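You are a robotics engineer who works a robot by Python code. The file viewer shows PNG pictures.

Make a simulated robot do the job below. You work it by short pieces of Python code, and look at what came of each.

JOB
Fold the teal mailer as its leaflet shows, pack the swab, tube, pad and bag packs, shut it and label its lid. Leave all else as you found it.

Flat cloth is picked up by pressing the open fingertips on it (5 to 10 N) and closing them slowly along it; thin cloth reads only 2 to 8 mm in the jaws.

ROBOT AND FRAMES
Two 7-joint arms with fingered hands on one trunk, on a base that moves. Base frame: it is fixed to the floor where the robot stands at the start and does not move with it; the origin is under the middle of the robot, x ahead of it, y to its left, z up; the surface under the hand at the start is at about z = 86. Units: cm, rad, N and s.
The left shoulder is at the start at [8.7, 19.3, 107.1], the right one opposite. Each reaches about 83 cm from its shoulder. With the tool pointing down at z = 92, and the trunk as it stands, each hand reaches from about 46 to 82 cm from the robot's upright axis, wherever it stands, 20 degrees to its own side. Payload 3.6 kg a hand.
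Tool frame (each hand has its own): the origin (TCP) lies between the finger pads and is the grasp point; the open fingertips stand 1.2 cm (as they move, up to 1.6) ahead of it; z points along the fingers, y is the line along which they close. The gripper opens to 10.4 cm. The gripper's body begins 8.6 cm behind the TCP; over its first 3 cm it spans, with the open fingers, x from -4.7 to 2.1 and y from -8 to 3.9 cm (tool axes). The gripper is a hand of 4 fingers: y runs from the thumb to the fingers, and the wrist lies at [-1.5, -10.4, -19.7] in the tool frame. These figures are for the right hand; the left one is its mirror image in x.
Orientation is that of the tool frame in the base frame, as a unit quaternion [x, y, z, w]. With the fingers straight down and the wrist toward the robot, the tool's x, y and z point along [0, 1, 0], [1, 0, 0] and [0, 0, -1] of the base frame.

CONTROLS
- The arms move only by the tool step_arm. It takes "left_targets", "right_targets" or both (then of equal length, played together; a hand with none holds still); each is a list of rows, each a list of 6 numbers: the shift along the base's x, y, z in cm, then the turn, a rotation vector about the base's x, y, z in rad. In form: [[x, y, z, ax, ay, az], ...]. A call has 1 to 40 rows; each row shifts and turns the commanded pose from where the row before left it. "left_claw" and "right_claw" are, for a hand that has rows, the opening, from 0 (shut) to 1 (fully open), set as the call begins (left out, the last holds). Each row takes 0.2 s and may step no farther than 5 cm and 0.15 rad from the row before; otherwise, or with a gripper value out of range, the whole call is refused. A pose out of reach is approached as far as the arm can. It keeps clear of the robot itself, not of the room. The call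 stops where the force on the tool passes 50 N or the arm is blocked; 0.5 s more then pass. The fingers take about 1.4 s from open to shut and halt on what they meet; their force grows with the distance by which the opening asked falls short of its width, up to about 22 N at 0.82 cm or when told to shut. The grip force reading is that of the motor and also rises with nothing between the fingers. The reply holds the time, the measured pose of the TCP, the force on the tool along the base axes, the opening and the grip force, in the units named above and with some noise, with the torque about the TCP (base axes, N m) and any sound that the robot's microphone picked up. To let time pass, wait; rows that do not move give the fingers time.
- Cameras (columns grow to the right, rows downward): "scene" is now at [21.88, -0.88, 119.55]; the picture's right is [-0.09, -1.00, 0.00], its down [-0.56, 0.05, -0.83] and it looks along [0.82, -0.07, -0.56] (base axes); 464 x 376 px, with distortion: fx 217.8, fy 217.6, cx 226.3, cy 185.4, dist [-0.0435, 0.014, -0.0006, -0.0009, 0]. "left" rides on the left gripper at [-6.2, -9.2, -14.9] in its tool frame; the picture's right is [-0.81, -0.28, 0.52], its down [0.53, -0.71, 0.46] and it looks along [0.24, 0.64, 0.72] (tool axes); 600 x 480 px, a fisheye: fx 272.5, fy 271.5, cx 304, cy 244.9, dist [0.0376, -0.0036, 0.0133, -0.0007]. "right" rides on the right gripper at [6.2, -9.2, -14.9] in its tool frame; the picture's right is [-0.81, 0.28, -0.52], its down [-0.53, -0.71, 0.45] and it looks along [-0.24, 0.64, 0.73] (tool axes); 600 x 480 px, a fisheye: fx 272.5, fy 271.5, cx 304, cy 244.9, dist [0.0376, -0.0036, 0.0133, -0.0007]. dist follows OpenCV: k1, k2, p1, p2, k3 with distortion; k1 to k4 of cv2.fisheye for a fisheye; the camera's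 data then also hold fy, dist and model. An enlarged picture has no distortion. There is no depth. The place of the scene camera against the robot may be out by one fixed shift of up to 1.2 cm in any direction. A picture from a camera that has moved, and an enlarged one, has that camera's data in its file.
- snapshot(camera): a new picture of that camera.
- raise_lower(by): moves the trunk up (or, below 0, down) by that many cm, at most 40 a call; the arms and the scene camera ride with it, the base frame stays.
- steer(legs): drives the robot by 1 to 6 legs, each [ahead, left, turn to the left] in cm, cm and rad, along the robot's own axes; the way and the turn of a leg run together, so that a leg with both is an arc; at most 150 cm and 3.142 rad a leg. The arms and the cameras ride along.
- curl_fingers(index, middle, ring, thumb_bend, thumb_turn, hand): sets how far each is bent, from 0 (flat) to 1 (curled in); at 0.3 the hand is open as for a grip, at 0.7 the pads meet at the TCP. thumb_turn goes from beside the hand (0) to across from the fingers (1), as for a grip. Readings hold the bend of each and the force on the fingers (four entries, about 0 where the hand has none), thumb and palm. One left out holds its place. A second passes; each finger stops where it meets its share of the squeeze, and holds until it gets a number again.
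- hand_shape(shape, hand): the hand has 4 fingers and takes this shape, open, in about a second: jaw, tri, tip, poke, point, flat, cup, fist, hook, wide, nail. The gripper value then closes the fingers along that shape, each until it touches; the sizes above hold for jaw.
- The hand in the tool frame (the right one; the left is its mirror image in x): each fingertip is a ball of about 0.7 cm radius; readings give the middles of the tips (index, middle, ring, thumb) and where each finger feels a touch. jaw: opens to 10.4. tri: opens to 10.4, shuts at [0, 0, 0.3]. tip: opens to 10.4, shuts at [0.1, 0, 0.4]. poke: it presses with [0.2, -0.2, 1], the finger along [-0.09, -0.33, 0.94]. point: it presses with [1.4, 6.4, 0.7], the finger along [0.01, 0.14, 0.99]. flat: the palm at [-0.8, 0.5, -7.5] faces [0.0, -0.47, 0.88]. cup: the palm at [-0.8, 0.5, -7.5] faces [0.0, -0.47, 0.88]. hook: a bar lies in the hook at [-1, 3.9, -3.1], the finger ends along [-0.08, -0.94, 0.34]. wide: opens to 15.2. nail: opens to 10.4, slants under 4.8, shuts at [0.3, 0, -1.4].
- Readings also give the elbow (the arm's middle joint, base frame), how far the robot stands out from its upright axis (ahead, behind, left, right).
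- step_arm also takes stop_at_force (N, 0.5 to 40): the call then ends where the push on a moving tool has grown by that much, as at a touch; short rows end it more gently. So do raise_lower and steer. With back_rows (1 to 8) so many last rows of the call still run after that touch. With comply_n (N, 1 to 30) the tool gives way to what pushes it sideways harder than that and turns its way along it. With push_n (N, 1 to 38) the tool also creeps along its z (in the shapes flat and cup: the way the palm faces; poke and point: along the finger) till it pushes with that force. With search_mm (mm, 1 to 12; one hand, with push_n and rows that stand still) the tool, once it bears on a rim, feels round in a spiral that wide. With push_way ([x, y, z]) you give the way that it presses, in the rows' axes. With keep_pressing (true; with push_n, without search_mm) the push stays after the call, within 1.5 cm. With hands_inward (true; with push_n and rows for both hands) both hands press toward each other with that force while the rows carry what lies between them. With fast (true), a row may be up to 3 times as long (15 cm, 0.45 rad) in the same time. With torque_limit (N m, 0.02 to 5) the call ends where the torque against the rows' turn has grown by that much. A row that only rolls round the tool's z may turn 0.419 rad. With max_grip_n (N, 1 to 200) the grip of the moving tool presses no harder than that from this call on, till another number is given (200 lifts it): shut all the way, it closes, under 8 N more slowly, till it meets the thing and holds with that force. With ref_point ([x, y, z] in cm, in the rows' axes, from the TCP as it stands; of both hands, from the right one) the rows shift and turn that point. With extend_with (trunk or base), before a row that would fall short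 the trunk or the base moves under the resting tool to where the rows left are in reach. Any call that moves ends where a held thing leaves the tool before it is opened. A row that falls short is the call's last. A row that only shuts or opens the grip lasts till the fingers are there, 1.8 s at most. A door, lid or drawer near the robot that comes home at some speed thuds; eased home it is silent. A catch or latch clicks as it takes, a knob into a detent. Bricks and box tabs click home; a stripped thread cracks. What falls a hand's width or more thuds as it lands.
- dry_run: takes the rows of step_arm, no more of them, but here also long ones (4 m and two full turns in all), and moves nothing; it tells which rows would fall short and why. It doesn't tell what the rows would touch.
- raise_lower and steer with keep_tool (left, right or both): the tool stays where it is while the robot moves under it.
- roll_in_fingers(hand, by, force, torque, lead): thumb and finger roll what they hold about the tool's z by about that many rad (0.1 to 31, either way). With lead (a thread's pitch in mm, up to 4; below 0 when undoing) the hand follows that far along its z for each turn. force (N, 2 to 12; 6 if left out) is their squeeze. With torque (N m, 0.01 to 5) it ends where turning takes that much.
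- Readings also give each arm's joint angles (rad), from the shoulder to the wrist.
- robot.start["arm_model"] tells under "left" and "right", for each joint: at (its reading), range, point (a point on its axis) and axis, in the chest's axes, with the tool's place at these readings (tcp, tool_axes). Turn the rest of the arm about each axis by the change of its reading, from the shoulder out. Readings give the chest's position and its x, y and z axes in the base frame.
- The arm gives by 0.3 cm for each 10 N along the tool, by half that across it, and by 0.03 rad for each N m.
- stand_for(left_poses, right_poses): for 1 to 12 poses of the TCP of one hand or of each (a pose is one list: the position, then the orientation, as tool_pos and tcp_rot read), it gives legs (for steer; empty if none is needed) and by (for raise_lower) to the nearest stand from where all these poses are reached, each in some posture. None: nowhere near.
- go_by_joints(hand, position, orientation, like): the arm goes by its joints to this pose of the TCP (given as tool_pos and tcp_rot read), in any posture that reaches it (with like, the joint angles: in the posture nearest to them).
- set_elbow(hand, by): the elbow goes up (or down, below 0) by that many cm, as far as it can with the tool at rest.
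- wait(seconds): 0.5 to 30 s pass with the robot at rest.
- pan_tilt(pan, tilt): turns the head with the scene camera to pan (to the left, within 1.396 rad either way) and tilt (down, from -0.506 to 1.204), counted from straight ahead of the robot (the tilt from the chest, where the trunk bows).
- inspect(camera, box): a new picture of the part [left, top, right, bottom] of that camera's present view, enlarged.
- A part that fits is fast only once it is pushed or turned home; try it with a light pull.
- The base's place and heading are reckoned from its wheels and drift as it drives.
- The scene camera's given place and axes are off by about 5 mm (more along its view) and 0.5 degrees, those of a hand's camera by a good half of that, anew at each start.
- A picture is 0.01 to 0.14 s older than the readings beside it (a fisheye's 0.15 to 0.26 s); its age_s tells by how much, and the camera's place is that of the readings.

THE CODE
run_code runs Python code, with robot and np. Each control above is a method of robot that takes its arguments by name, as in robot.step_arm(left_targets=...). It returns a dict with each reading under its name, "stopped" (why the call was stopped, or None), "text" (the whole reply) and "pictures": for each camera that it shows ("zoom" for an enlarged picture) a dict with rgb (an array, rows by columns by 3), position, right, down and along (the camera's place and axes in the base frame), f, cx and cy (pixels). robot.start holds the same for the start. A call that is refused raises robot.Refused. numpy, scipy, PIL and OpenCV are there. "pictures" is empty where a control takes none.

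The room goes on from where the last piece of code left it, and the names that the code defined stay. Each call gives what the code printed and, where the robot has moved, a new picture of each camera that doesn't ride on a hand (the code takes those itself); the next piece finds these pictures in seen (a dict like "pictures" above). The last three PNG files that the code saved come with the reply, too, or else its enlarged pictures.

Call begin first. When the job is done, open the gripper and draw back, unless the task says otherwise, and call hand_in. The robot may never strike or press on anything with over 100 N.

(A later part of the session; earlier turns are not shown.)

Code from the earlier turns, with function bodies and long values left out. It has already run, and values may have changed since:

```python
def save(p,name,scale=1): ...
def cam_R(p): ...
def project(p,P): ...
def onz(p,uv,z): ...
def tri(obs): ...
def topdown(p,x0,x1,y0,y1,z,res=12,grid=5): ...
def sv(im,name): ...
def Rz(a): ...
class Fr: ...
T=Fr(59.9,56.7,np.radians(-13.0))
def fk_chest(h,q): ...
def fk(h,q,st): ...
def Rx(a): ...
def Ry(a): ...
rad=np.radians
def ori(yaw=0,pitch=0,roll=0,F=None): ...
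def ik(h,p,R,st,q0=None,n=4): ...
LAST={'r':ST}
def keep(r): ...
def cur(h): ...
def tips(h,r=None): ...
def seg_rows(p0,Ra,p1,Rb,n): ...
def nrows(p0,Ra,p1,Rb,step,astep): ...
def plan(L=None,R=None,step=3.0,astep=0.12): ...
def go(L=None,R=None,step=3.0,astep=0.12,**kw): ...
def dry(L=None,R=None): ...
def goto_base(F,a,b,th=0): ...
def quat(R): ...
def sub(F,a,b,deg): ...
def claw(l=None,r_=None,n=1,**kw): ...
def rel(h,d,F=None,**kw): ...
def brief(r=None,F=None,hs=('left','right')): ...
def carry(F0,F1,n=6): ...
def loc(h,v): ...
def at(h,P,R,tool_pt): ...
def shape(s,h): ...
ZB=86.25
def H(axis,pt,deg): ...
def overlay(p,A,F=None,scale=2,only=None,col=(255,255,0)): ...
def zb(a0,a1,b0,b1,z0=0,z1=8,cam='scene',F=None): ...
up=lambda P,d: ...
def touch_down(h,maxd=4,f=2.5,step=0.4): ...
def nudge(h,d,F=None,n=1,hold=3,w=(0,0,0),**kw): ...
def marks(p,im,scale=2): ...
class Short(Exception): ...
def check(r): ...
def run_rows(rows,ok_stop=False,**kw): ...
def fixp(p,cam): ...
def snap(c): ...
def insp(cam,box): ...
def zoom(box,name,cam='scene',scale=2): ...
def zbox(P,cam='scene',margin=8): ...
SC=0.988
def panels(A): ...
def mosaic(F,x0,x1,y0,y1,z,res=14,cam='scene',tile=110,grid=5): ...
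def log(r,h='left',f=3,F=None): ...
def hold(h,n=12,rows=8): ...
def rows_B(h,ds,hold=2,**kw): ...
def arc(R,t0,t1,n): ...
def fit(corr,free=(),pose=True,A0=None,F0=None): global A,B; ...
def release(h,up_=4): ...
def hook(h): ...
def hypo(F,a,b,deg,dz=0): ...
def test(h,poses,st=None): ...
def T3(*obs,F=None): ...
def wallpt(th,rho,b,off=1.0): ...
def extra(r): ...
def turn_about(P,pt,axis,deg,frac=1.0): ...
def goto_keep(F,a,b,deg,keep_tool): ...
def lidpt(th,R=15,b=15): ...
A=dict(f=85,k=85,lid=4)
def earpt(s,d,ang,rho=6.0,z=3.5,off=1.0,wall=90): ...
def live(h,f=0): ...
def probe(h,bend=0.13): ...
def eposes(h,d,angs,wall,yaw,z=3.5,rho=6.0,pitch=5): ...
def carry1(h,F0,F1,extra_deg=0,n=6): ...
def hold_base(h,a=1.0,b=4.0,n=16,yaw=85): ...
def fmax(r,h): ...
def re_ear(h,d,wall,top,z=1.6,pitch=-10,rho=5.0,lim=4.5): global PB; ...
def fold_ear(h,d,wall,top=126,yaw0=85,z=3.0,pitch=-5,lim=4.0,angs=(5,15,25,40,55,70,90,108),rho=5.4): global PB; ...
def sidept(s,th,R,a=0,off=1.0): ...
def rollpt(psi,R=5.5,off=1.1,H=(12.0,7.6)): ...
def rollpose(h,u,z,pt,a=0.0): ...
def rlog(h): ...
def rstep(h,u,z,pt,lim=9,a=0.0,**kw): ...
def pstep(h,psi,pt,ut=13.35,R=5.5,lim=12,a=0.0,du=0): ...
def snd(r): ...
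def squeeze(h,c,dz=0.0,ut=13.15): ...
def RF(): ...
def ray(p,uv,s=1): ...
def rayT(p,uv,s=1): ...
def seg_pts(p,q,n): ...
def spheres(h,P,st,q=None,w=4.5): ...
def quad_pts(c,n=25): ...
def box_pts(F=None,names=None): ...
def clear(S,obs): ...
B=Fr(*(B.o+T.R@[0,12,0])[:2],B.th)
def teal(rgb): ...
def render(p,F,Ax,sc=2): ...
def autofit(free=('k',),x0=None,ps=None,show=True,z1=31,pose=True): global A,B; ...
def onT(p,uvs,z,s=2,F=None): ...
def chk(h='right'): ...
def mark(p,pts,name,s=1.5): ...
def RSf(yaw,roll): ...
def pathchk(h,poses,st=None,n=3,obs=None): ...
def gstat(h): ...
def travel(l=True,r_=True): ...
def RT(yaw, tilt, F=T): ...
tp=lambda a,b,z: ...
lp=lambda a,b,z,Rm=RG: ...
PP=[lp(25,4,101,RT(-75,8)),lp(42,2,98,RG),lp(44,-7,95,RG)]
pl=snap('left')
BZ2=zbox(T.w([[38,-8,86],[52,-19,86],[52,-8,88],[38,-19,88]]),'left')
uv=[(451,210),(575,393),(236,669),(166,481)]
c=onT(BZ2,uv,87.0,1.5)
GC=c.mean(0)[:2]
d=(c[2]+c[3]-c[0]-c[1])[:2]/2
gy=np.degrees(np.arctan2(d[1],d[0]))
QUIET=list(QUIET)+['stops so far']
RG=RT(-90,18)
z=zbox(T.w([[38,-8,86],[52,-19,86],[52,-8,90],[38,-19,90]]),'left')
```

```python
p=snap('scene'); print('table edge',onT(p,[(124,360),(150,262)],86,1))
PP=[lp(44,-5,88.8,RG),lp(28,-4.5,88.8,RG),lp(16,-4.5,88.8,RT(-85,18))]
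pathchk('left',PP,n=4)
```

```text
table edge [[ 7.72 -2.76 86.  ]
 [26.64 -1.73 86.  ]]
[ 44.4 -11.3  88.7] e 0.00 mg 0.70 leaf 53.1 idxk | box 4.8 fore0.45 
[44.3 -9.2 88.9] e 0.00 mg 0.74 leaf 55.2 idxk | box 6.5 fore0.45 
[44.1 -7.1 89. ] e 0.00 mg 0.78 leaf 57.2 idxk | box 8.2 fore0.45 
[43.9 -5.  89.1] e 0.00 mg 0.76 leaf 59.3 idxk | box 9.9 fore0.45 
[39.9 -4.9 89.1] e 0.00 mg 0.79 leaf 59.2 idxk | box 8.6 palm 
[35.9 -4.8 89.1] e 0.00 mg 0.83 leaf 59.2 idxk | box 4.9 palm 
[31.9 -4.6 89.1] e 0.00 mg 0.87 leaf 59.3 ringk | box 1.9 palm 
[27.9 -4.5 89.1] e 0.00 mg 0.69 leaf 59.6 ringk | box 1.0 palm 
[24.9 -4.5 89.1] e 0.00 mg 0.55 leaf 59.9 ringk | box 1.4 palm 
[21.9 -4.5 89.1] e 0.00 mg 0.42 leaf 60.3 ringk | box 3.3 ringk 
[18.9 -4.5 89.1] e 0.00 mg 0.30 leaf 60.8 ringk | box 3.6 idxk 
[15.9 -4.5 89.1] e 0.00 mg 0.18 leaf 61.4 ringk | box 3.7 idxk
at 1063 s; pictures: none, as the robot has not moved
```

```python
RG2=T.R@Rx(rad(-12))@T.R.T@RG; print(RG2[:,2]@T.R)
PP=[lp(44,-4.5,89.3,RG2),lp(28,-4,89.3,RG2),lp(21,-4.5,89.3,RG2),lp(20,-5,97,RG2)]
pathchk('left',PP,n=2)
go(L=PP,step=1.2,astep=0.05); gstat('left')
keep(robot.steer(legs=[[-11,0,0]])); gstat('left')
p0,_=cur('left'); go(L=[(p0+T.R@[4,-2,4],RT(-85,18))],step=1.2,astep=0.05); gstat('left')
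goto_base(T,-35,-26,0); gstat('left')
keep(robot.pan_tilt(pan=0.0,tilt=0.8))
p=snap('scene'); sv(overlay(p,A),'s.png'); pl=snap('left'); save(pl,'l.png',1.5)
```

```text
[ 0.31 -0.2  -0.93]
[44.3 -8.9 89.1] e 0.00 mg 0.76 leaf 55.7 idxk | box 7.9 fore0.45 
[43.9 -4.4 89.6] e 0.00 mg 0.71 leaf 60.3 idxk | box 12.3 fore0.45 
[35.9 -4.2 89.6] e 0.00 mg 0.80 leaf 60.3 idxk | box 5.8 palm 
[27.9 -3.9 89.6] e 0.00 mg 0.75 leaf 61.1 ringk | box 3.0 palm 
[24.4 -4.2 89.6] e 0.00 mg 0.60 leaf 61.1 ringk | box 2.5 ringk 
[20.9 -4.4 89.6] e 0.00 mg 0.46 leaf 61.4 ringk | box 3.7 ringk 
[20.4 -4.7 93.5] e 0.00 mg 0.40 leaf 61.6 ringk | box 3.1 ringk 
[19.9 -4.9 97.3] e 0.00 mg 0.36 leaf 61.9 ringk | box 3.6 ring 
left w 4.94 ff [8.0, 0.1, 0.0, 0.0, 7.6, 0.1] F [0.8, 0.7, 0.0] tips [[19.8, -7.8, 97.6], [18.8, -3.4, 103.1], [19.7, -1.3, 96.3]]
left w 4.94 ff [7.9, 0.1, 0.0, 0.0, 7.7, 0.0] F [-0.8, -0.3, 0.3] tips [[8.5, -7.8, 97.6], [7.4, -3.4, 103.0], [8.4, -1.3, 96.2]]
left w 4.9 ff [7.8, 0.0, 0.0, 0.1, 7.6, 0.0] F [-0.7, 0.8, -0.1] tips [[12.7, -9.7, 100.9], [11.4, -6.5, 107.1], [12.1, -3.0, 100.9]]
base at [-34.72 -25.76] 0.05115383004339549 None
left w 4.9 ff [7.7, 0.1, 0.0, 0.0, 7.7, 0.0] F [0.2, -0.3, 0.5] tips [[13.4, -16.4, 100.8], [12.1, -13.3, 107.0], [12.8, -9.8, 100.8]]
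at 1076 s; pictures: scene, s.png, l.png
```

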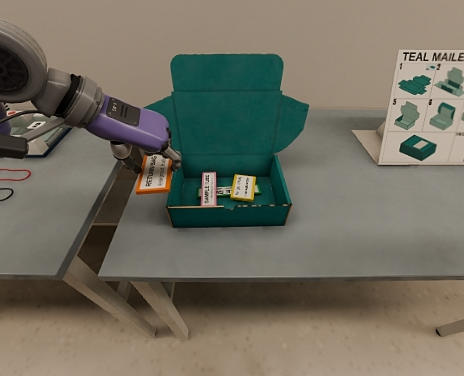

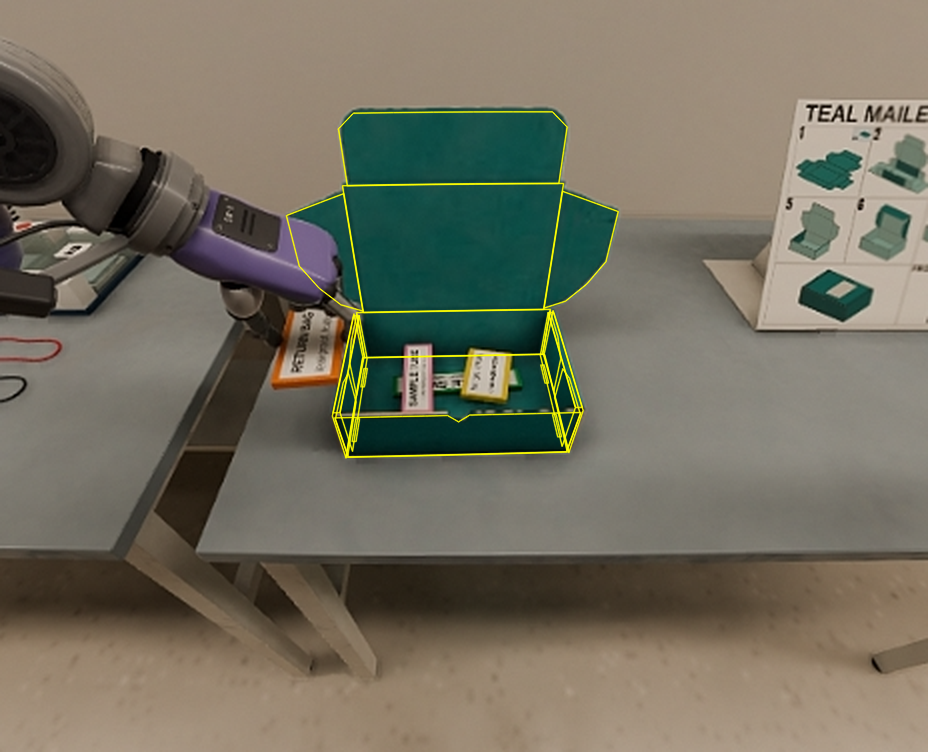

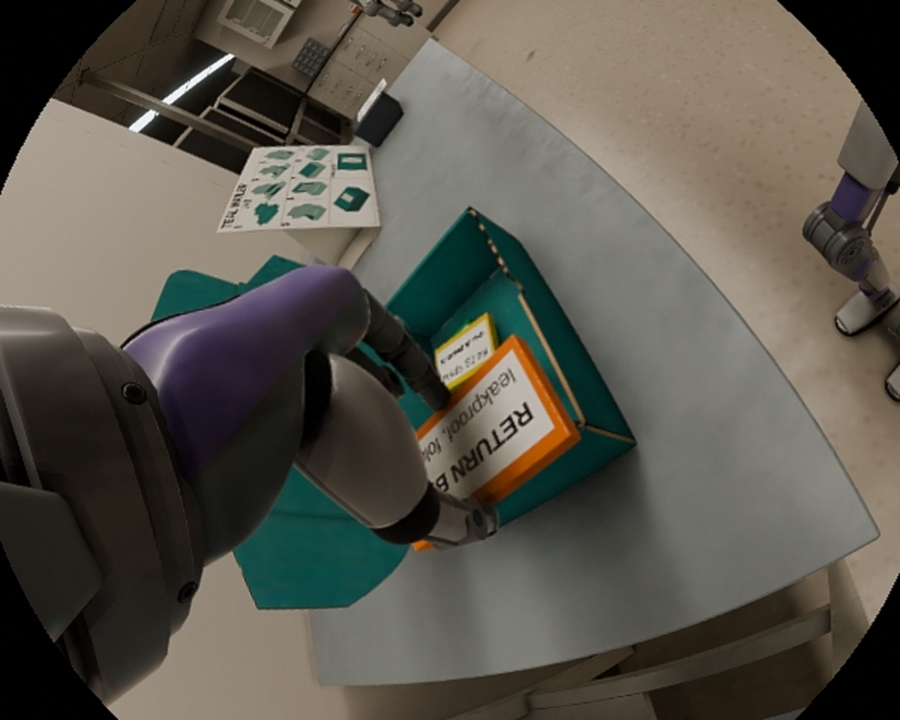

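```python
RG=RT(-92,18,B); tp=lambda a,b,z: at('left',B.w([a,b,z]),RG,[0,0,0.45])
PP=[tp(0,4,101),tp(1.3,-2.9,99),tp(1.7,-2.9,90.0)]
pathchk('left',PP,n=1)
go(L=PP,step=1.2,astep=0.06); gstat('left')
touch_down('left',maxd=2.2,f=1.5,step=0.25); gstat('left')
claw(l=0.65,n=3); gstat('left')
p0,R0_=cur('left'); go(L=[(p0+B.R@[-0.3,0,3],R0_),(p0+B.R@[-2,1,12],R0_),(B.w([-8,26,104]),ori(-60,0,F=B))],step=2)
z=zb(-9,9,-14,14,0,10); save(z,'z.png',2)
ps=autofit(ps=[zb(-10,12,-17,17,0,31)])
```

```text
[ 18.2 -22.4 101.4] e 0.00 mg 0.71 leaf 45.7 ringk | box 6.2 ringk 
[ 19.7 -29.2  99.4] e 0.00 mg 0.82 leaf 38.5 ringk | box 4.4 ring 
[ 20.1 -29.2  90.4] e 0.00 mg 0.85 leaf 36.7 ringk | box 2.8 idx 
left w 4.9 ff [7.9, 0.0, 0.0, 0.0, 7.4, 0.0] F [-0.5, 0.0, 0.4] tips [[20.5, -32.0, 90.2], [19.5, -28.8, 96.4], [20.6, -25.4, 90.2]]
left w 4.93 ff [8.2, 0.0, 0.1, 0.0, 8.0, 0.0] F [0.7, 0.0, 1.5] tips [[20.4, -32.2, 89.0], [19.3, -29.0, 95.2], [20.4, -25.5, 89.1]]
left w 7.01 ff [0.1, 0.0, 0.1, 0.0, 0.0, 0.0] F [-0.7, 0.7, -1.2] tips [[20.4, -33.2, 88.9], [19.7, -28.7, 94.2], [20.4, -24.9, 89.0]]
shift [ 0.27 -0.12  0.14] {'k': np.float64(85.9)} miss 0.118 B in T [ 18.77 -26.46] 1.8
at 1089 s; pictures: scene, z.png, fit.png
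```

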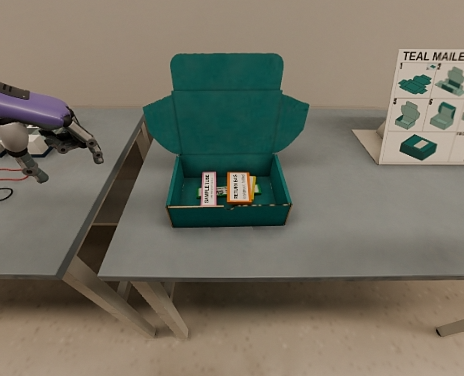

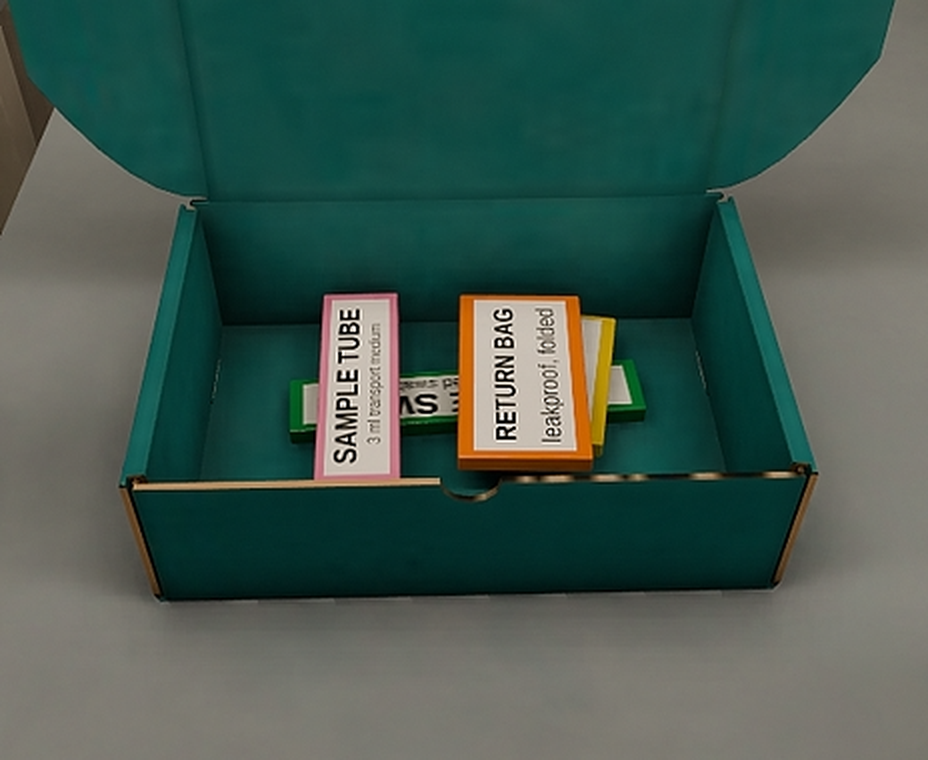

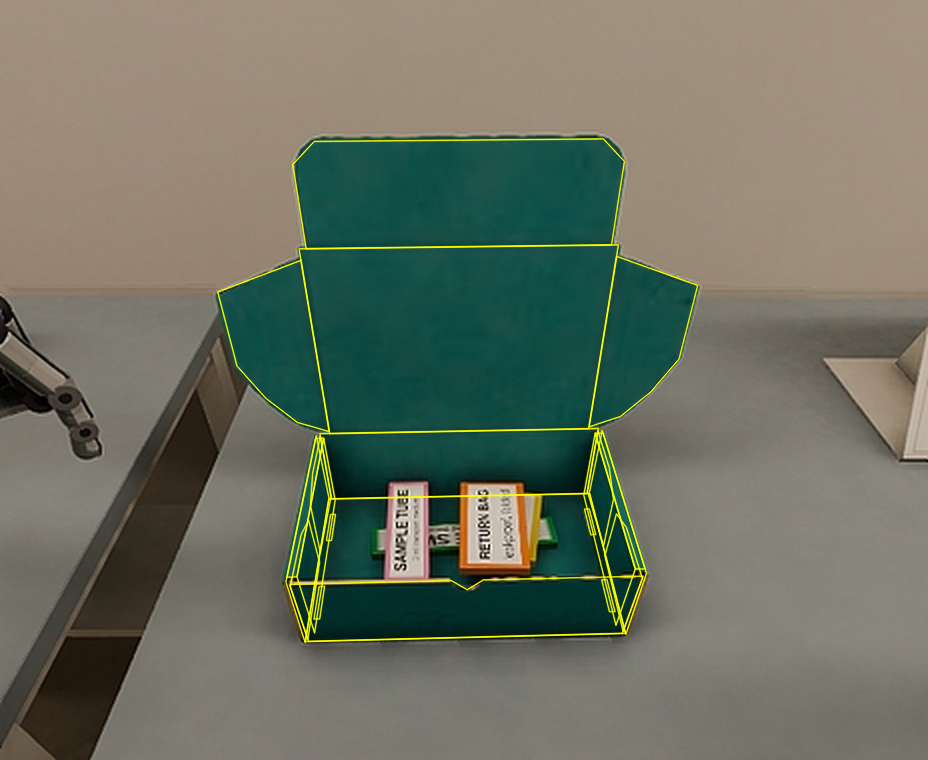

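```python
def ppt(n,x,y,zoff=0.0,Ax=None,F=None):
    "point on panel n at flat-blank coords (x,y), zoff along the panel's inner normal"
    M=panels({**A,**(Ax or {})})[n][0]; return (F or B).w((M@np.array([x,y,zoff/SC,1.]))[:3]*SC+[0,0,ZB])
BT=-4.5
def tuckpose(th,ta,lead,r=5.2):
    P=ppt('tuck',31+r,BT,0,dict(lid=th,tuck=ta)); ab=th+ta+A['k']-90
    return at('right',P,ori(0,ab+lead,F=B),[0,0,0.35])
TP=[(0,0,8),(12,8,15),(14,22,18),(14,38,15),(12,55,5),(10,72,-5),(8,86,-12),(6,97,-18)]
for st in [LAST['r'],hypo(B,-58,0,0),hypo(B,-58,6,0),hypo(B,-62,6,0),hypo(B,-58,6,0,8)]:
    print('--',B.l(st['chest position'])); test('right',[up(tuckpose(0,0,8),4)]+[tuckpose(*x) for x in TP],st)
    test('left',[(B.w([-3,11.9,ZB+5.3]),ori(-90,0,F=B))],st)
```

```text
-- [-48.21   2.29 117.47]
right [  9.86  -4.45 118.39] ok 0.42 [ 2.3   0.35 -1.24  1.32  1.11 -1.58  0.86]
right [  9.86  -4.45 114.39] ok 0.50 [ 2.27  0.4  -1.33  1.41  1.12 -1.5   0.94]
right [  4.71  -4.45 114.05] ok 0.44 [ 2.17  0.62 -1.38  2.07  0.6  -1.53  1.36]
right [  2.79  -4.45 113.31] ok 0.22 [ 1.92  0.65 -1.36  2.29  0.04 -1.61  1.4 ]
right [  1.64  -4.45 112.33] ok 0.18 [ 1.56  0.62 -1.23  2.34 -0.44 -1.52  1.28]
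right [  1.4   -4.45 111.28] ok 0.20 [ 1.31  0.57 -1.08  2.32 -0.66 -1.36  1.19]
right [  1.48  -4.45 110.05] ok 0.24 [ 1.13  0.53 -0.99  2.27 -0.86 -1.2   1.2 ]
right [  1.89  -4.45 109.  ] ok 0.32 [ 1.01  0.49 -0.93  2.2  -1.06 -1.06  1.29]
right [  2.49  -4.45 108.21] ok 0.38 [ 0.95  0.46 -0.88  2.13 -1.19 -0.97  1.38]
left [-3.   11.9  91.55] ok 0.67 [ 1.53  0.76 -0.98  1.67  1.66 -1.34 -0.78]
-- [-52.76   0.08 117.47]
right [  9.86  -4.45 118.39] ok 0.48 [ 2.29  0.22 -1.2   1.04  1.04 -1.53  0.74]
right [  9.86  -4.45 114.39] ok 0.54 [ 2.24  0.28 -1.28  1.15  1.05 -1.47  0.82]
right [  4.71  -4.45 114.05] ok 0.53 [ 2.12  0.54 -1.34  1.89  0.55 -1.47  1.28]
right [  2.79  -4.45 113.31] ok 0.40 [ 1.89  0.58 -1.32  2.11  0.01 -1.52  1.36]
right [  1.64  -4.45 112.33] ok 0.35 [ 1.59  0.56 -1.21  2.16 -0.44 -1.44  1.3 ]
right [  1.4   -4.45 111.28] ok 0.37 [ 1.37  0.51 -1.08  2.15 -0.65 -1.31  1.24]
right [  1.48  -4.45 110.05] ok 0.41 [ 1.22  0.47 -1.    2.1  -0.85 -1.17  1.26]
right [  1.89  -4.45 109.  ] ok 0.49 [ 1.11  0.43 -0.94  2.03 -1.05 -1.05  1.35]
right [  2.49  -4.45 108.21] ok 0.55 [ 1.06  0.4  -0.91  1.96 -1.18 -0.97  1.43]
left [-3.   11.9  91.55] ok 0.60 [ 1.61  0.64 -0.99  1.39  1.69 -1.4  -0.96]
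-- [-52.76   6.08 117.47]
right [  9.86  -4.45 118.39] ok 0.48 [ 2.26  0.37 -1.17  1.13  1.06 -1.53  0.68]
right [  9.86  -4.45 114.39] ok 0.54 [ 2.22  0.42 -1.25  1.23  1.07 -1.46  0.75]
right [  4.71  -4.45 114.05] ok 0.56 [ 2.06  0.71 -1.27  1.96  0.58 -1.4   1.19]
right [  2.79  -4.45 113.31] ok 0.33 [ 1.82  0.77 -1.24  2.19  0.05 -1.4   1.33]
right [  1.64  -4.45 112.33] ok 0.28 [ 1.55  0.77 -1.16  2.24 -0.39 -1.33  1.35]
right [  1.4   -4.45 111.28] ok 0.29 [ 1.37  0.73 -1.06  2.22 -0.59 -1.24  1.34]
right [  1.48  -4.45 110.05] ok 0.34 [ 1.21  0.68 -0.97  2.17 -0.79 -1.13  1.37]
right [  1.89  -4.45 109.  ] ok 0.41 [ 1.09  0.63 -0.9   2.1  -0.99 -1.01  1.45]
right [  2.49  -4.45 108.21] ok 0.48 [ 1.03  0.58 -0.84  2.03 -1.14 -0.93  1.53]
left [-3.   11.9  91.55] ok 0.64 [ 1.63  0.53 -1.03  1.39  1.62 -1.36 -0.86]
-- [-56.76   6.08 117.47]
right [  9.86  -4.45 118.39] ok 0.56 [ 2.28  0.23 -1.13  0.81  1.01 -1.44  0.51]
right [  9.86  -4.45 114.39] ok 0.60 [ 2.2   0.29 -1.17  0.94  1.01 -1.41  0.59]
right [  4.71  -4.45 114.05] ok 0.68 [ 2.01  0.64 -1.21  1.78  0.55 -1.33  1.09]
right [  2.79  -4.45 113.31] ok 0.49 [ 1.78  0.71 -1.18  2.03  0.03 -1.29  1.27]
right [  1.64  -4.45 112.33] ok 0.43 [ 1.55  0.71 -1.11  2.08 -0.38 -1.21  1.35]
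right [  1.4   -4.45 111.28] ok 0.45 [ 1.4   0.68 -1.03  2.07 -0.57 -1.13  1.36]
right [  1.48  -4.45 110.05] ok 0.49 [ 1.26  0.63 -0.95  2.02 -0.78 -1.04  1.41]
right [  1.89  -4.45 109.  ] ok 0.57 [ 1.16  0.58 -0.88  1.95 -0.99 -0.94  1.51]
right [  2.49  -4.45 108.21] ok 0.64 [ 1.1   0.53 -0.83  1.88 -1.15 -0.86  1.59]
left [-3.   11.9  91.55] ok 0.61 [ 1.69  0.41 -1.02  1.13  1.63 -1.4  -0.99]
-- [-52.76   6.08 125.47]
right [  9.86  -4.45 118.39] ok 0.55 [ 2.1   0.44 -1.19  1.3   0.98 -1.46  0.78]
right [  9.86  -4.45 114.39] ok 0.62 [ 2.06  0.48 -1.26  1.36  0.97 -1.38  0.84]
right [  4.71  -4.45 114.05] ok 0.51 [ 1.86  0.73 -1.29  2.    0.37 -1.35  1.26]
right [  2.79  -4.45 113.31] ok 0.35 [ 1.58  0.77 -1.24  2.16 -0.2  -1.33  1.38]
right [  1.64  -4.45 112.33] ok 0.36 [ 1.3   0.74 -1.14  2.16 -0.64 -1.22  1.44]
right [  1.4   -4.45 111.28] ok 0.40 [ 1.14  0.69 -1.03  2.11 -0.85 -1.12  1.46]
right [  1.48  -4.45 110.05] ok 0.48 [ 1.01  0.63 -0.95  2.04 -1.07 -1.02  1.55]
right [  1.89  -4.45 109.  ] ok 0.58 [ 0.93  0.58 -0.89  1.94 -1.29 -0.95  1.69]
right [  2.49  -4.45 108.21] ok 0.66 [ 0.91  0.54 -0.87  1.86 -1.43 -0.92  1.8 ]
left [-3.   11.9  91.55] ok 0.73 [ 1.49  0.49 -1.02  1.3   1.55 -1.28 -0.98]
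at 1089 s; pictures: none, as the robot has not moved
```

```python
goto_base(B,-59,2,0)
shape('jaw','left'); claw(l=0.4,r_=0.45,n=3)
keep(robot.pan_tilt(pan=0.0,tilt=0.65))
ps=autofit(ps=[zb(-10,12,-17,17,0,31)])
PG=(B.w([-3.5,11.9,ZB+5.3]),ori(-90,0,F=B))
PU=up(tuckpose(0,0,8),5)
pathchk('left',[up(PG,7),PG],n=1); pathchk('right',[(B.w([-4,-18,120]),ori(25,5,F=B)),PU],n=3)
```

```text
base at [-58.97   2.08] -0.006232401844315552 None
shift [-0.14  0.02 -0.13] {'k': np.float64(85.9)} miss 0.118 B in T [ 18.62 -26.44] 1.7
[ 14.8 -14.6  98.6] e 0.00 mg 0.54 leaf 52.9 ringk | box 4.4 idx 
[ 14.8 -14.6  91.6] e 0.00 mg 0.66 leaf 51.8 ringk | box 1.7 th 
[  0.6 -55.6 110.6] e 0.00 mg 0.46 leaf 37.8 ring | box 22.7 idx 
[  7.9 -50.1 115.3] e 0.00 mg 0.53 leaf 36.5 ring | box 19.1 ringk 
[ 15.2 -44.5 120. ] e 0.00 mg 0.49 leaf 36.1 ringk | box 13.0 idxk 
[ 19.6 -39.9 119.8] e 0.00 mg 0.51 leaf 36.1 ringk | box 7.6 idx 
[ 24.1 -35.2 119.6] e 0.00 mg 0.51 leaf 37.0 ringk | box 3.6 idx 
[ 28.6 -30.6 119.4] e 0.00 mg 0.53 leaf 38.7 ringk | box 3.9 th
at 1095 s; pictures: scene, fit.png
```

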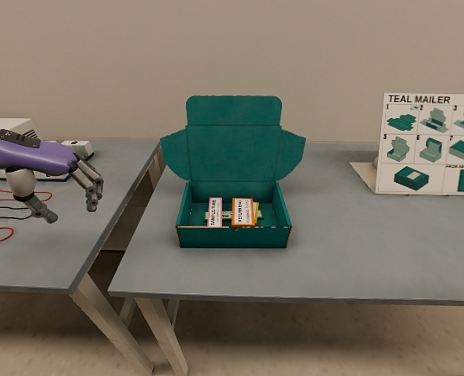

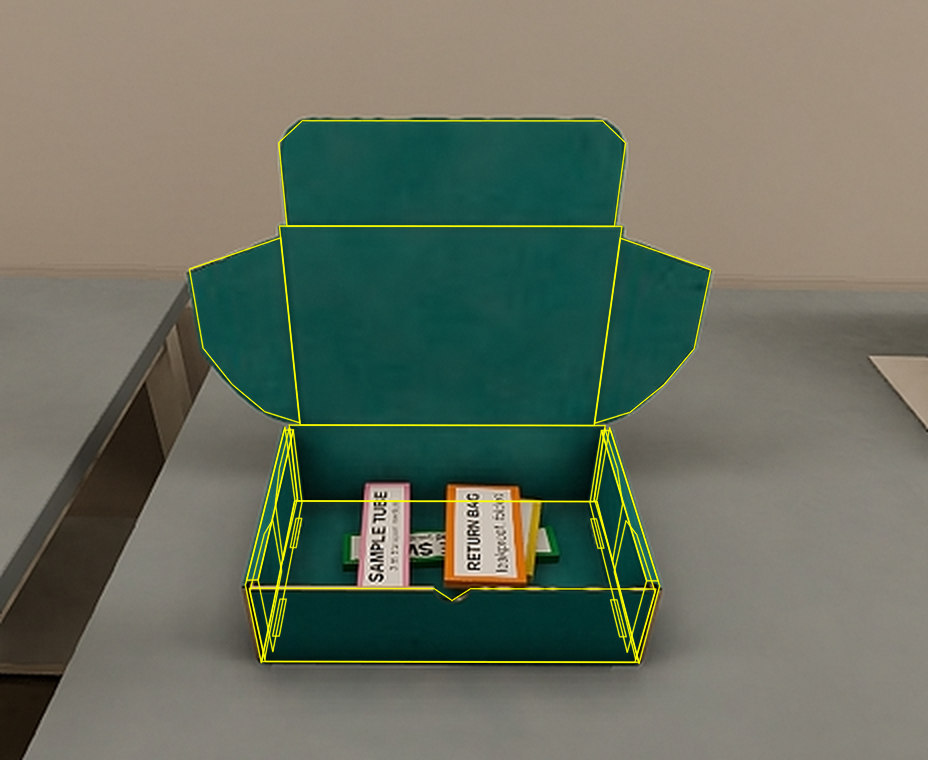

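```python
go(L=[(B.w([-7,18,103]),ori(-80,0,F=B)),up(PG,7),PG])
r=claw(l=0.0,n=6,max_grip_n=14); gstat('left')
go(R=[(B.w([-4,-18,121]),ori(25,5,F=B)),PU]); chk()
pr=snap('right'); sv(overlay(pr,A,scale=1.5,only=['tuck','lid','flR','flL']),'r.png')
pl=snap('left'); sv(overlay(pl,A,scale=1.5,only=['tuck','lid','flR','flL','k','f']),'l.png')
```

```text
left w 0.55 ff [6.3, 4.1, 1.7, 0.0, 12.3, 0.0] F [-0.1, 0.1, -0.4] tips [[14.1, -15.2, 91.3], [15.8, -15.1, 91.3], [14.6, -13.2, 91.3]]
leaf 38.8 ringk box 3.7 th elbow [ -2.63 -48.94 124.62] tcp [ 28.74 -30.41 119.21] q [2.265, 0.23, -1.15, 0.995, 1.0, -1.529, 0.675]
at 1104 s; pictures: scene, r.png, l.png
```

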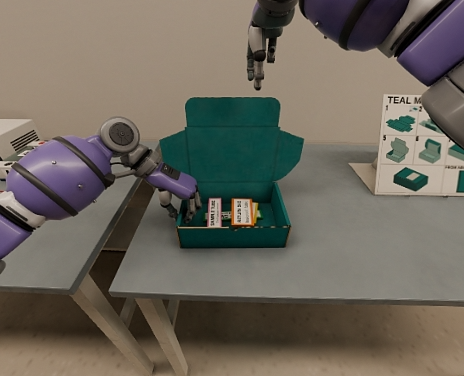

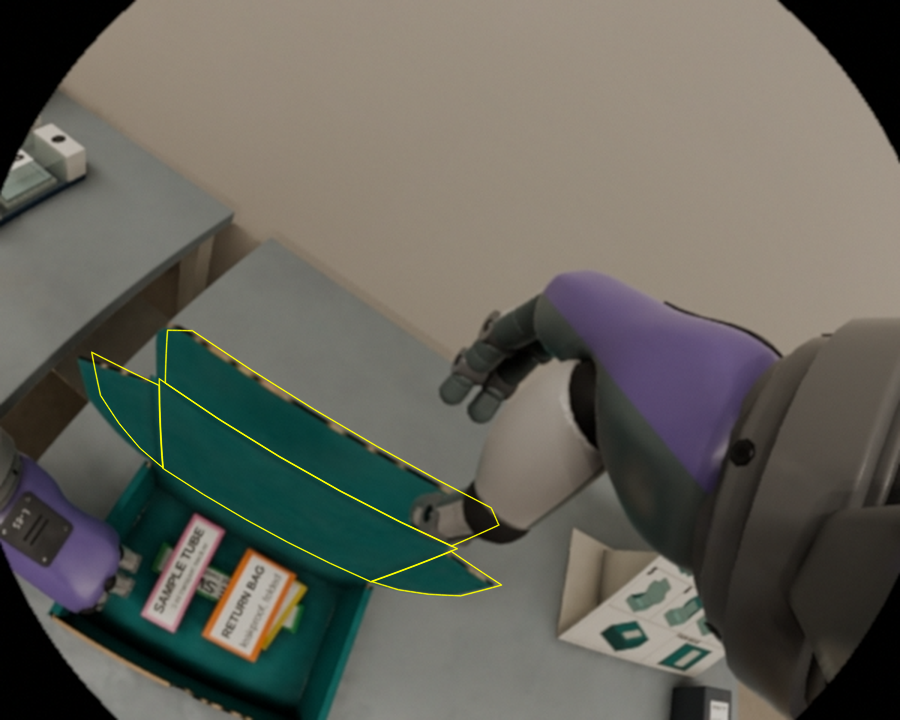

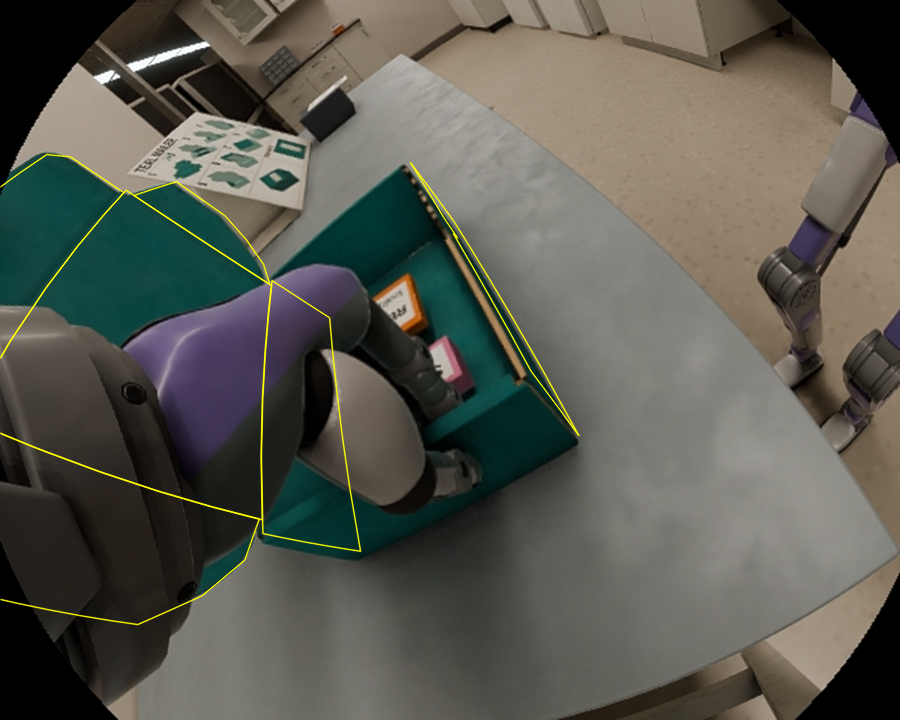

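```python
go(R=[tuckpose(1,0,8)],step=1); r=claw(r_=0.0,n=5,max_grip_n=200); gstat('right')
def tstep(x,lim=13):
    P=tuckpose(*x); r=go(R=[P,P,P],step=0.7,astep=0.05)
    print(x,'w',r['right_width'],'ff',r['right_finger forces'],'F',np.array(r['right_mean force'])@B.R,'L',np.array(r['left_wrist_force'])@B.R,'touch',r.get('right_touch'))
    if np.linalg.norm(r['right_mean force'])>lim: raise Short('force')
for x in TP[1:4]: tstep(x)
Ax={**A,'lid':14,'tuck':38}
pl=snap('left'); sv(overlay(pl,Ax,scale=1.5,only=['tuck','lid','flR','flL','k','f']),'l.png')
z=zb(-10,12,-17,17,0,31); sv(overlay(z,Ax,only=['tuck','lid','flR','flL','k','f']),'z.png')
```

```text
right w 0.03 ff [14.4, 7.9, 0.0, 0.0, 22.1, 0.0] F [0.6, -0.3, -0.1] tips [[28.5, -29.7, 114.3], [28.6, -32.0, 114.3], [27.3, -30.8, 114.2]]
(12, 8, 15) w 0.02 ff [12.3, 8.8, 0.1, 0.1, 20.5, 0.0] F [ 0.47 -0.51  1.12] L [-0.45  0.22  0.8 ] touch [[0.74, 0.08, 0.36], [-0.72, 0.17, 0.16], None, [-0.11, -0.22, 0.23]]
(14, 22, 18) w 0.04 ff [15.3, 9.9, 0.1, 0.0, 23.7, 0.0] F [-1.17 -1.17  4.89] L [ 0.84 -0.14  0.  ] touch [[0.8, 0.22, 0.08], [-1.19, 0.18, 0.23], None, [-0.06, -0.21, 0.37]]
(14, 38, 15) w 0.14 ff [15.8, 12.5, 0.0, 0.0, 24.2, 0.0] F [-2.95  0.53  9.68] L [0.88 0.18 0.3 ] touch [[0.85, 0.26, 0.1], [-1.23, 0.29, 0.15], None, [-0.12, -0.15, 0.33]]
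at 1115 s; pictures: scene, l.png, z.png
```

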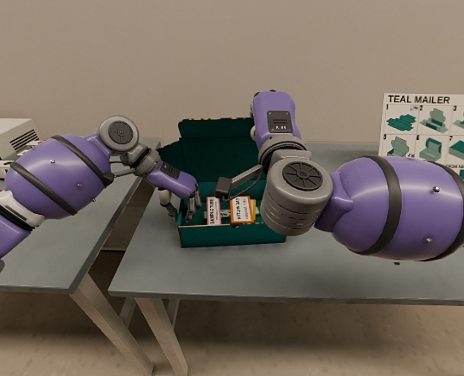

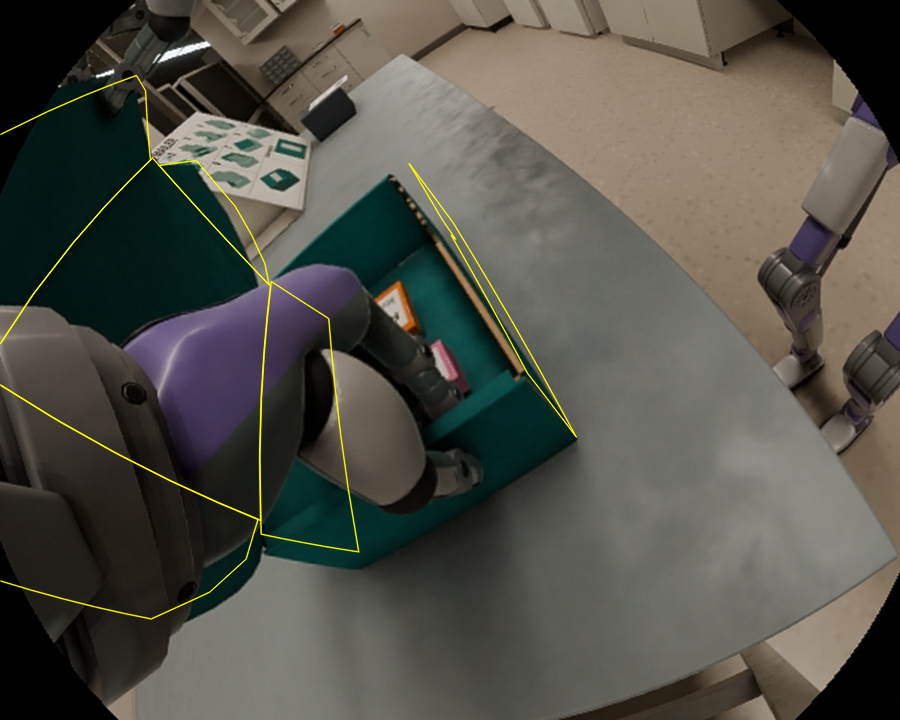

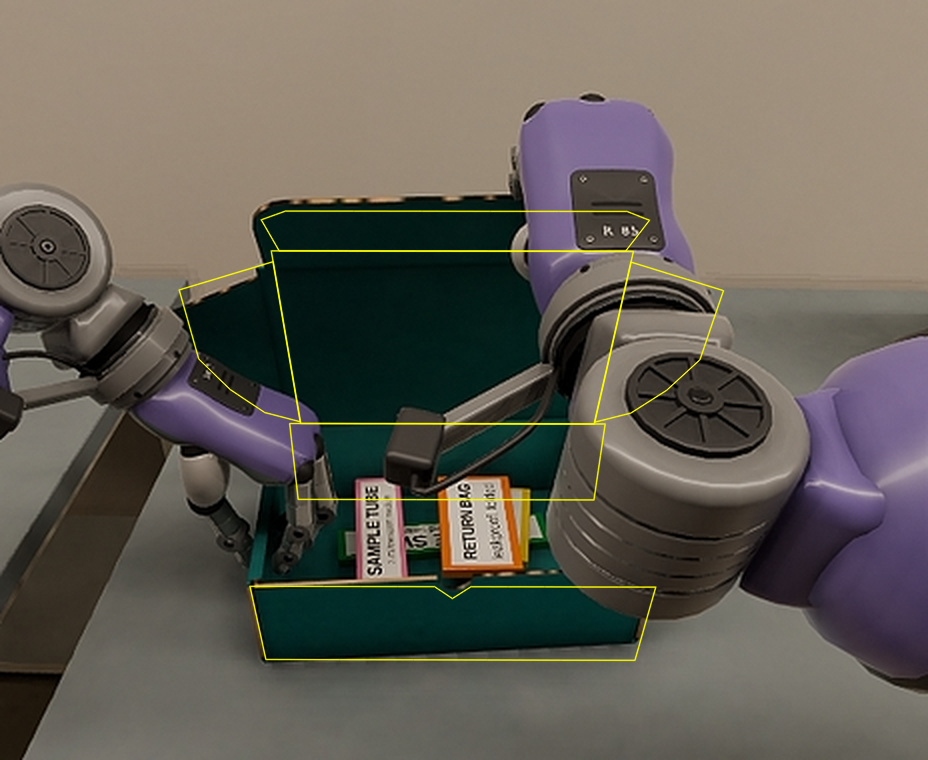

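```python
z=zb(-10,12,-17,17,0,31); save(z,'z.png',2); Z1=z
z2=zb(0,12,-19,-8,6,30,cam='left'); save(z2,'l.png',1.5); Z2=z2
pr=snap('right'); save(pr,'r.png',1.5); Z3=pr
```

```text
at 1115 s; pictures: z.png, l.png, r.png
```

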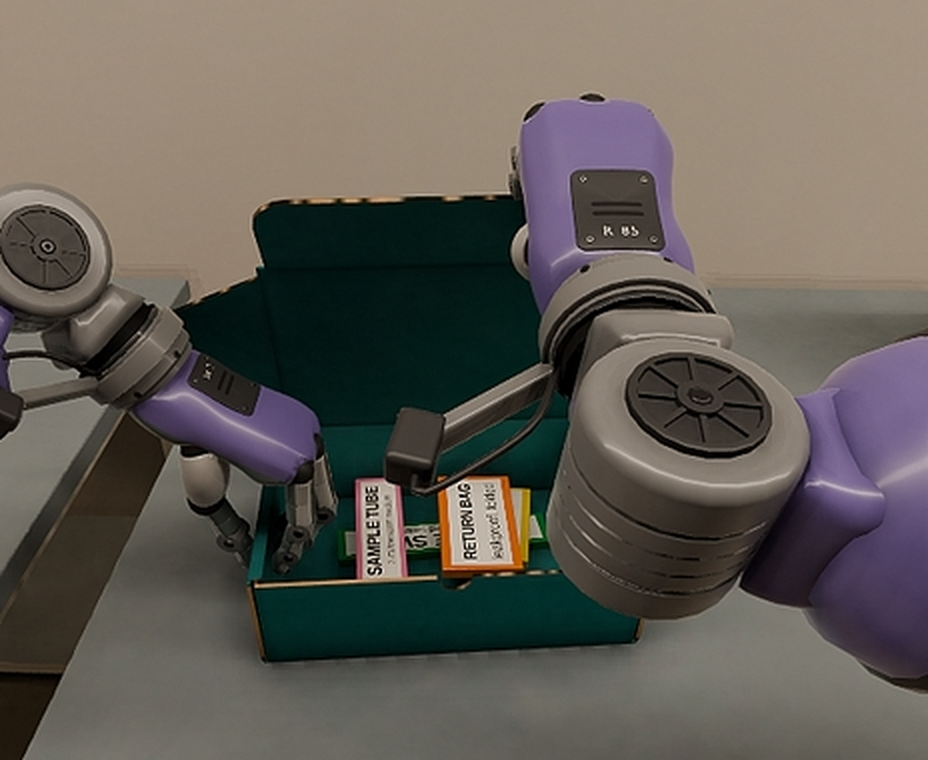

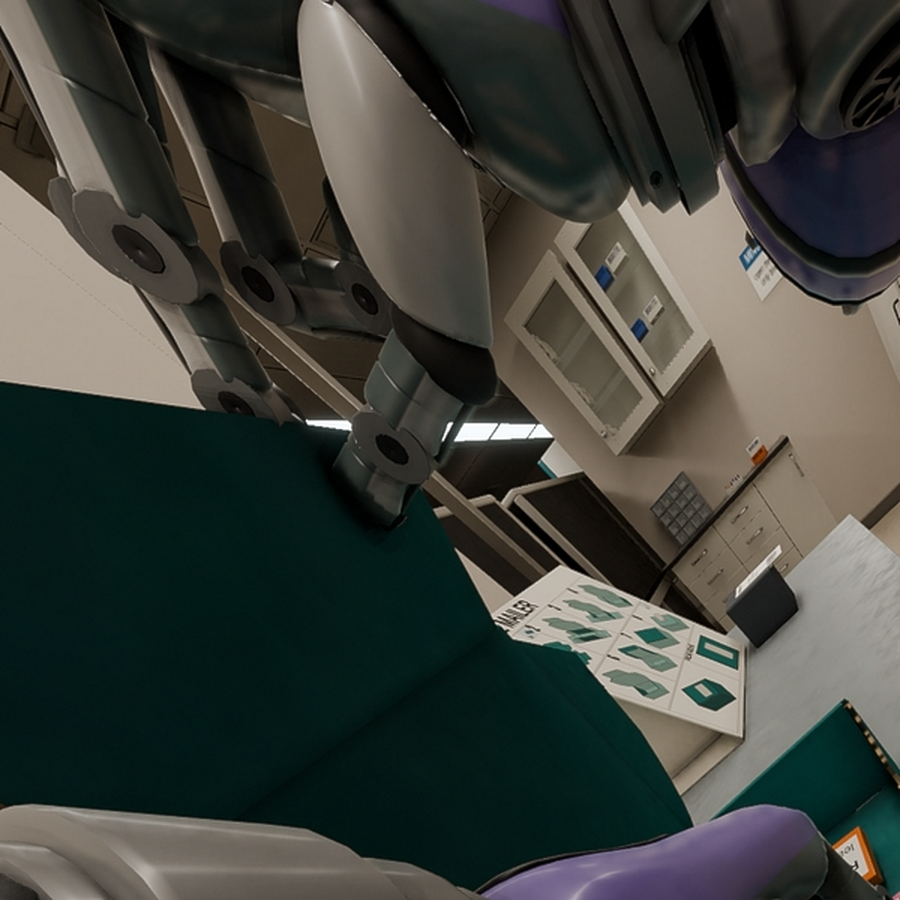

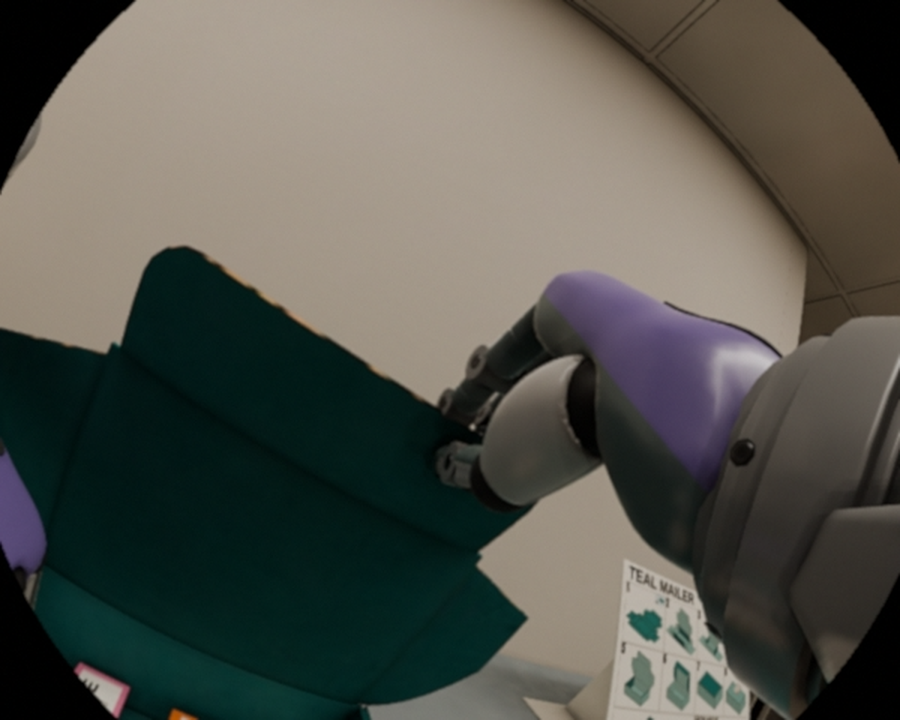

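```python
B_prev=B
fit([(Z1,2,'lid',2,(258,268)),(Z1,2,'f',5,(250,582)),(Z1,2,'f',6,(266,661)),(Z1,2,'f',0,(636,642)),(Z1,2,'flL',4,(175,309)),(Z1,2,'tuck',3,(280,201)),
     (Z3,1.5,'lid',2,(112,343)),(Z3,1.5,'lid',1,(480,556)),(Z3,1.5,'flR',4,(526,618)),(Z3,1.5,'tuck',3,(192,248)),(Z3,1.5,'lid',0,(362,706)),(Z2,1.5,'f',1,(845,701)),(Z2,1.5,'flR',4,(578,653))],free=['lid','tuck','k'],A0={**A,'lid':22,'tuck':15})
print(B.l(tips('right'))-[0,0,ZB], B.l(ppt('tuck',36.2,BT))-[0,0,ZB],B.l(ppt('tuck',31,BT))-[0,0,ZB])
sv(overlay(Z3,A,scale=1.5,only=['tuck','lid','flR','flL','k','f']),'r.png'); sv(overlay(Z1,A,only=['tuck','lid','flR','flL','k','f']),'z.png')
```

```text
shift [0.79 0.35 3.34] {'lid': np.float64(21.2), 'tuck': np.float64(16.8), 'k': np.float64(86.2)} res 12.0
B in T [ 19.4  -26.07] 5.0
[[ 1.07 -3.94 26.74]
 [ 1.06 -5.96 26.97]
 [-5.69 -6.81 28.96]
 [ 0.26 -4.73 25.8 ]] [ 0.9  -4.45 26.25] [ 3.78 -4.45 22.  ]
at 1115 s; pictures: r.png, z.png
```

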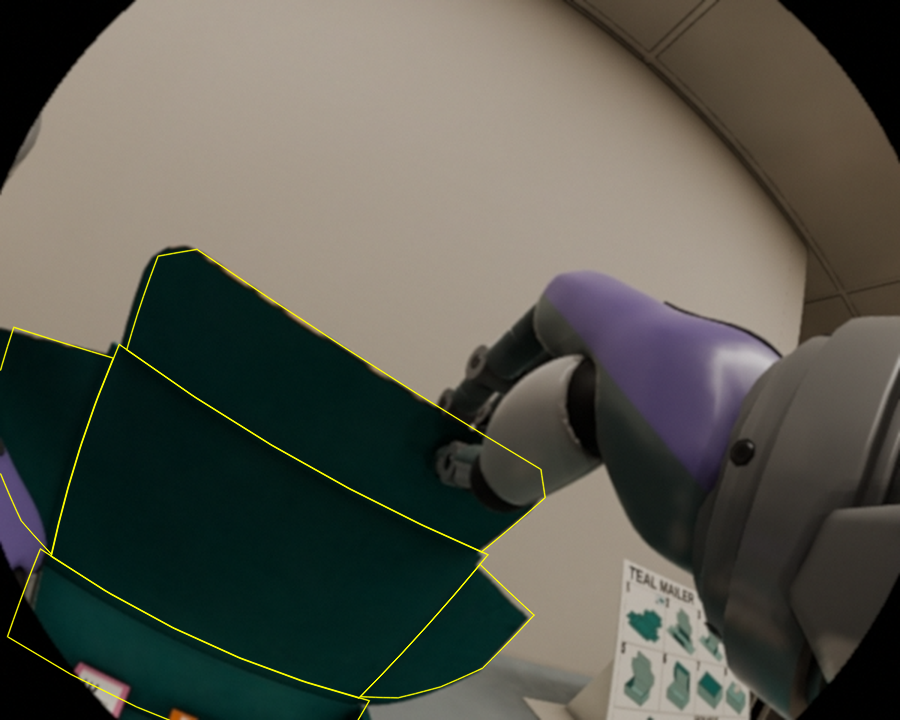

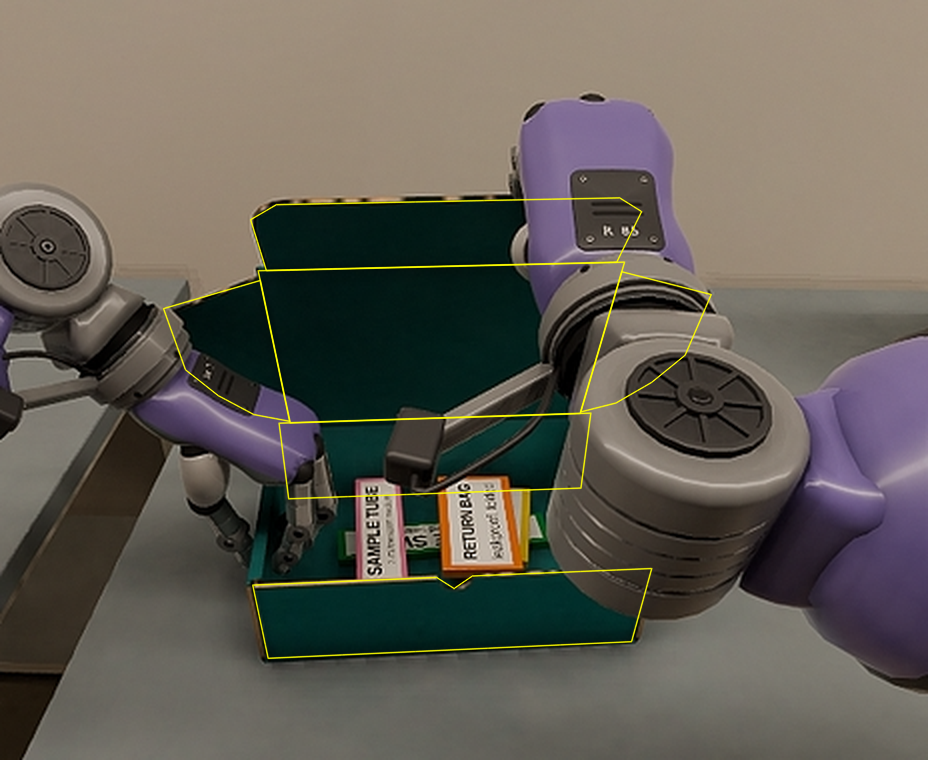

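```python
claw(l=0.0,n=3,max_grip_n=200); hold('left',6); gstat('left'); gstat('right')
A.update(lid=0,tuck=0)
for x in [(16,24,32),(11,32,35)]: tstep(x,lim=19)
Ax={**A,'lid':11,'tuck':32}
pr=snap('right'); sv(overlay(pr,Ax,scale=1.5,only=['tuck','lid','flR','flL','k','f']),'r.png')
z=zb(-10,12,-17,17,0,31); sv(overlay(z,Ax,only=['tuck','lid','flR','flL','k','f']),'z.png')
```

```text
hold left [13.2, 6.7, 2.1, 0.0, 21.8, 0.1] [1.8, 0.3, 5.6]
left w 0.39 ff [13.2, 6.7, 2.1, 0.0, 21.8, 0.1] F [1.8, 0.3, 5.6] tips [[14.7, -15.3, 91.2], [16.0, -15.1, 91.2], [14.9, -13.5, 91.1]]
right w 0.0 ff [14.2, 10.7, 0.1, 0.0, 22.4, 0.0] F [-2.8, 0.2, 5.4] tips [[20.9, -30.1, 112.8], [21.0, -31.6, 113.0], [20.2, -30.9, 111.9]]
(16, 24, 32) w 0.0 ff [15.0, 11.1, 0.0, 0.0, 24.8, 0.0] F [-1.02 -1.16  2.73] L [2.37 2.55 7.  ] touch [[0.8, 0.28, 0.0], [-0.83, 0.29, 0.19], None, [0.0, -0.33, 0.34]]
(11, 32, 35) w 0.0 ff [16.1, 11.3, 0.0, 0.1, 27.8, 0.1] F [-1.45  0.81  0.46] L [1.43 0.6  5.  ] touch [[0.86, 0.6, -0.5], [-0.76, 0.3, 0.12], None, [0.04, -0.3, 0.38]]
at 1121 s; pictures: scene, r.png, z.png
```

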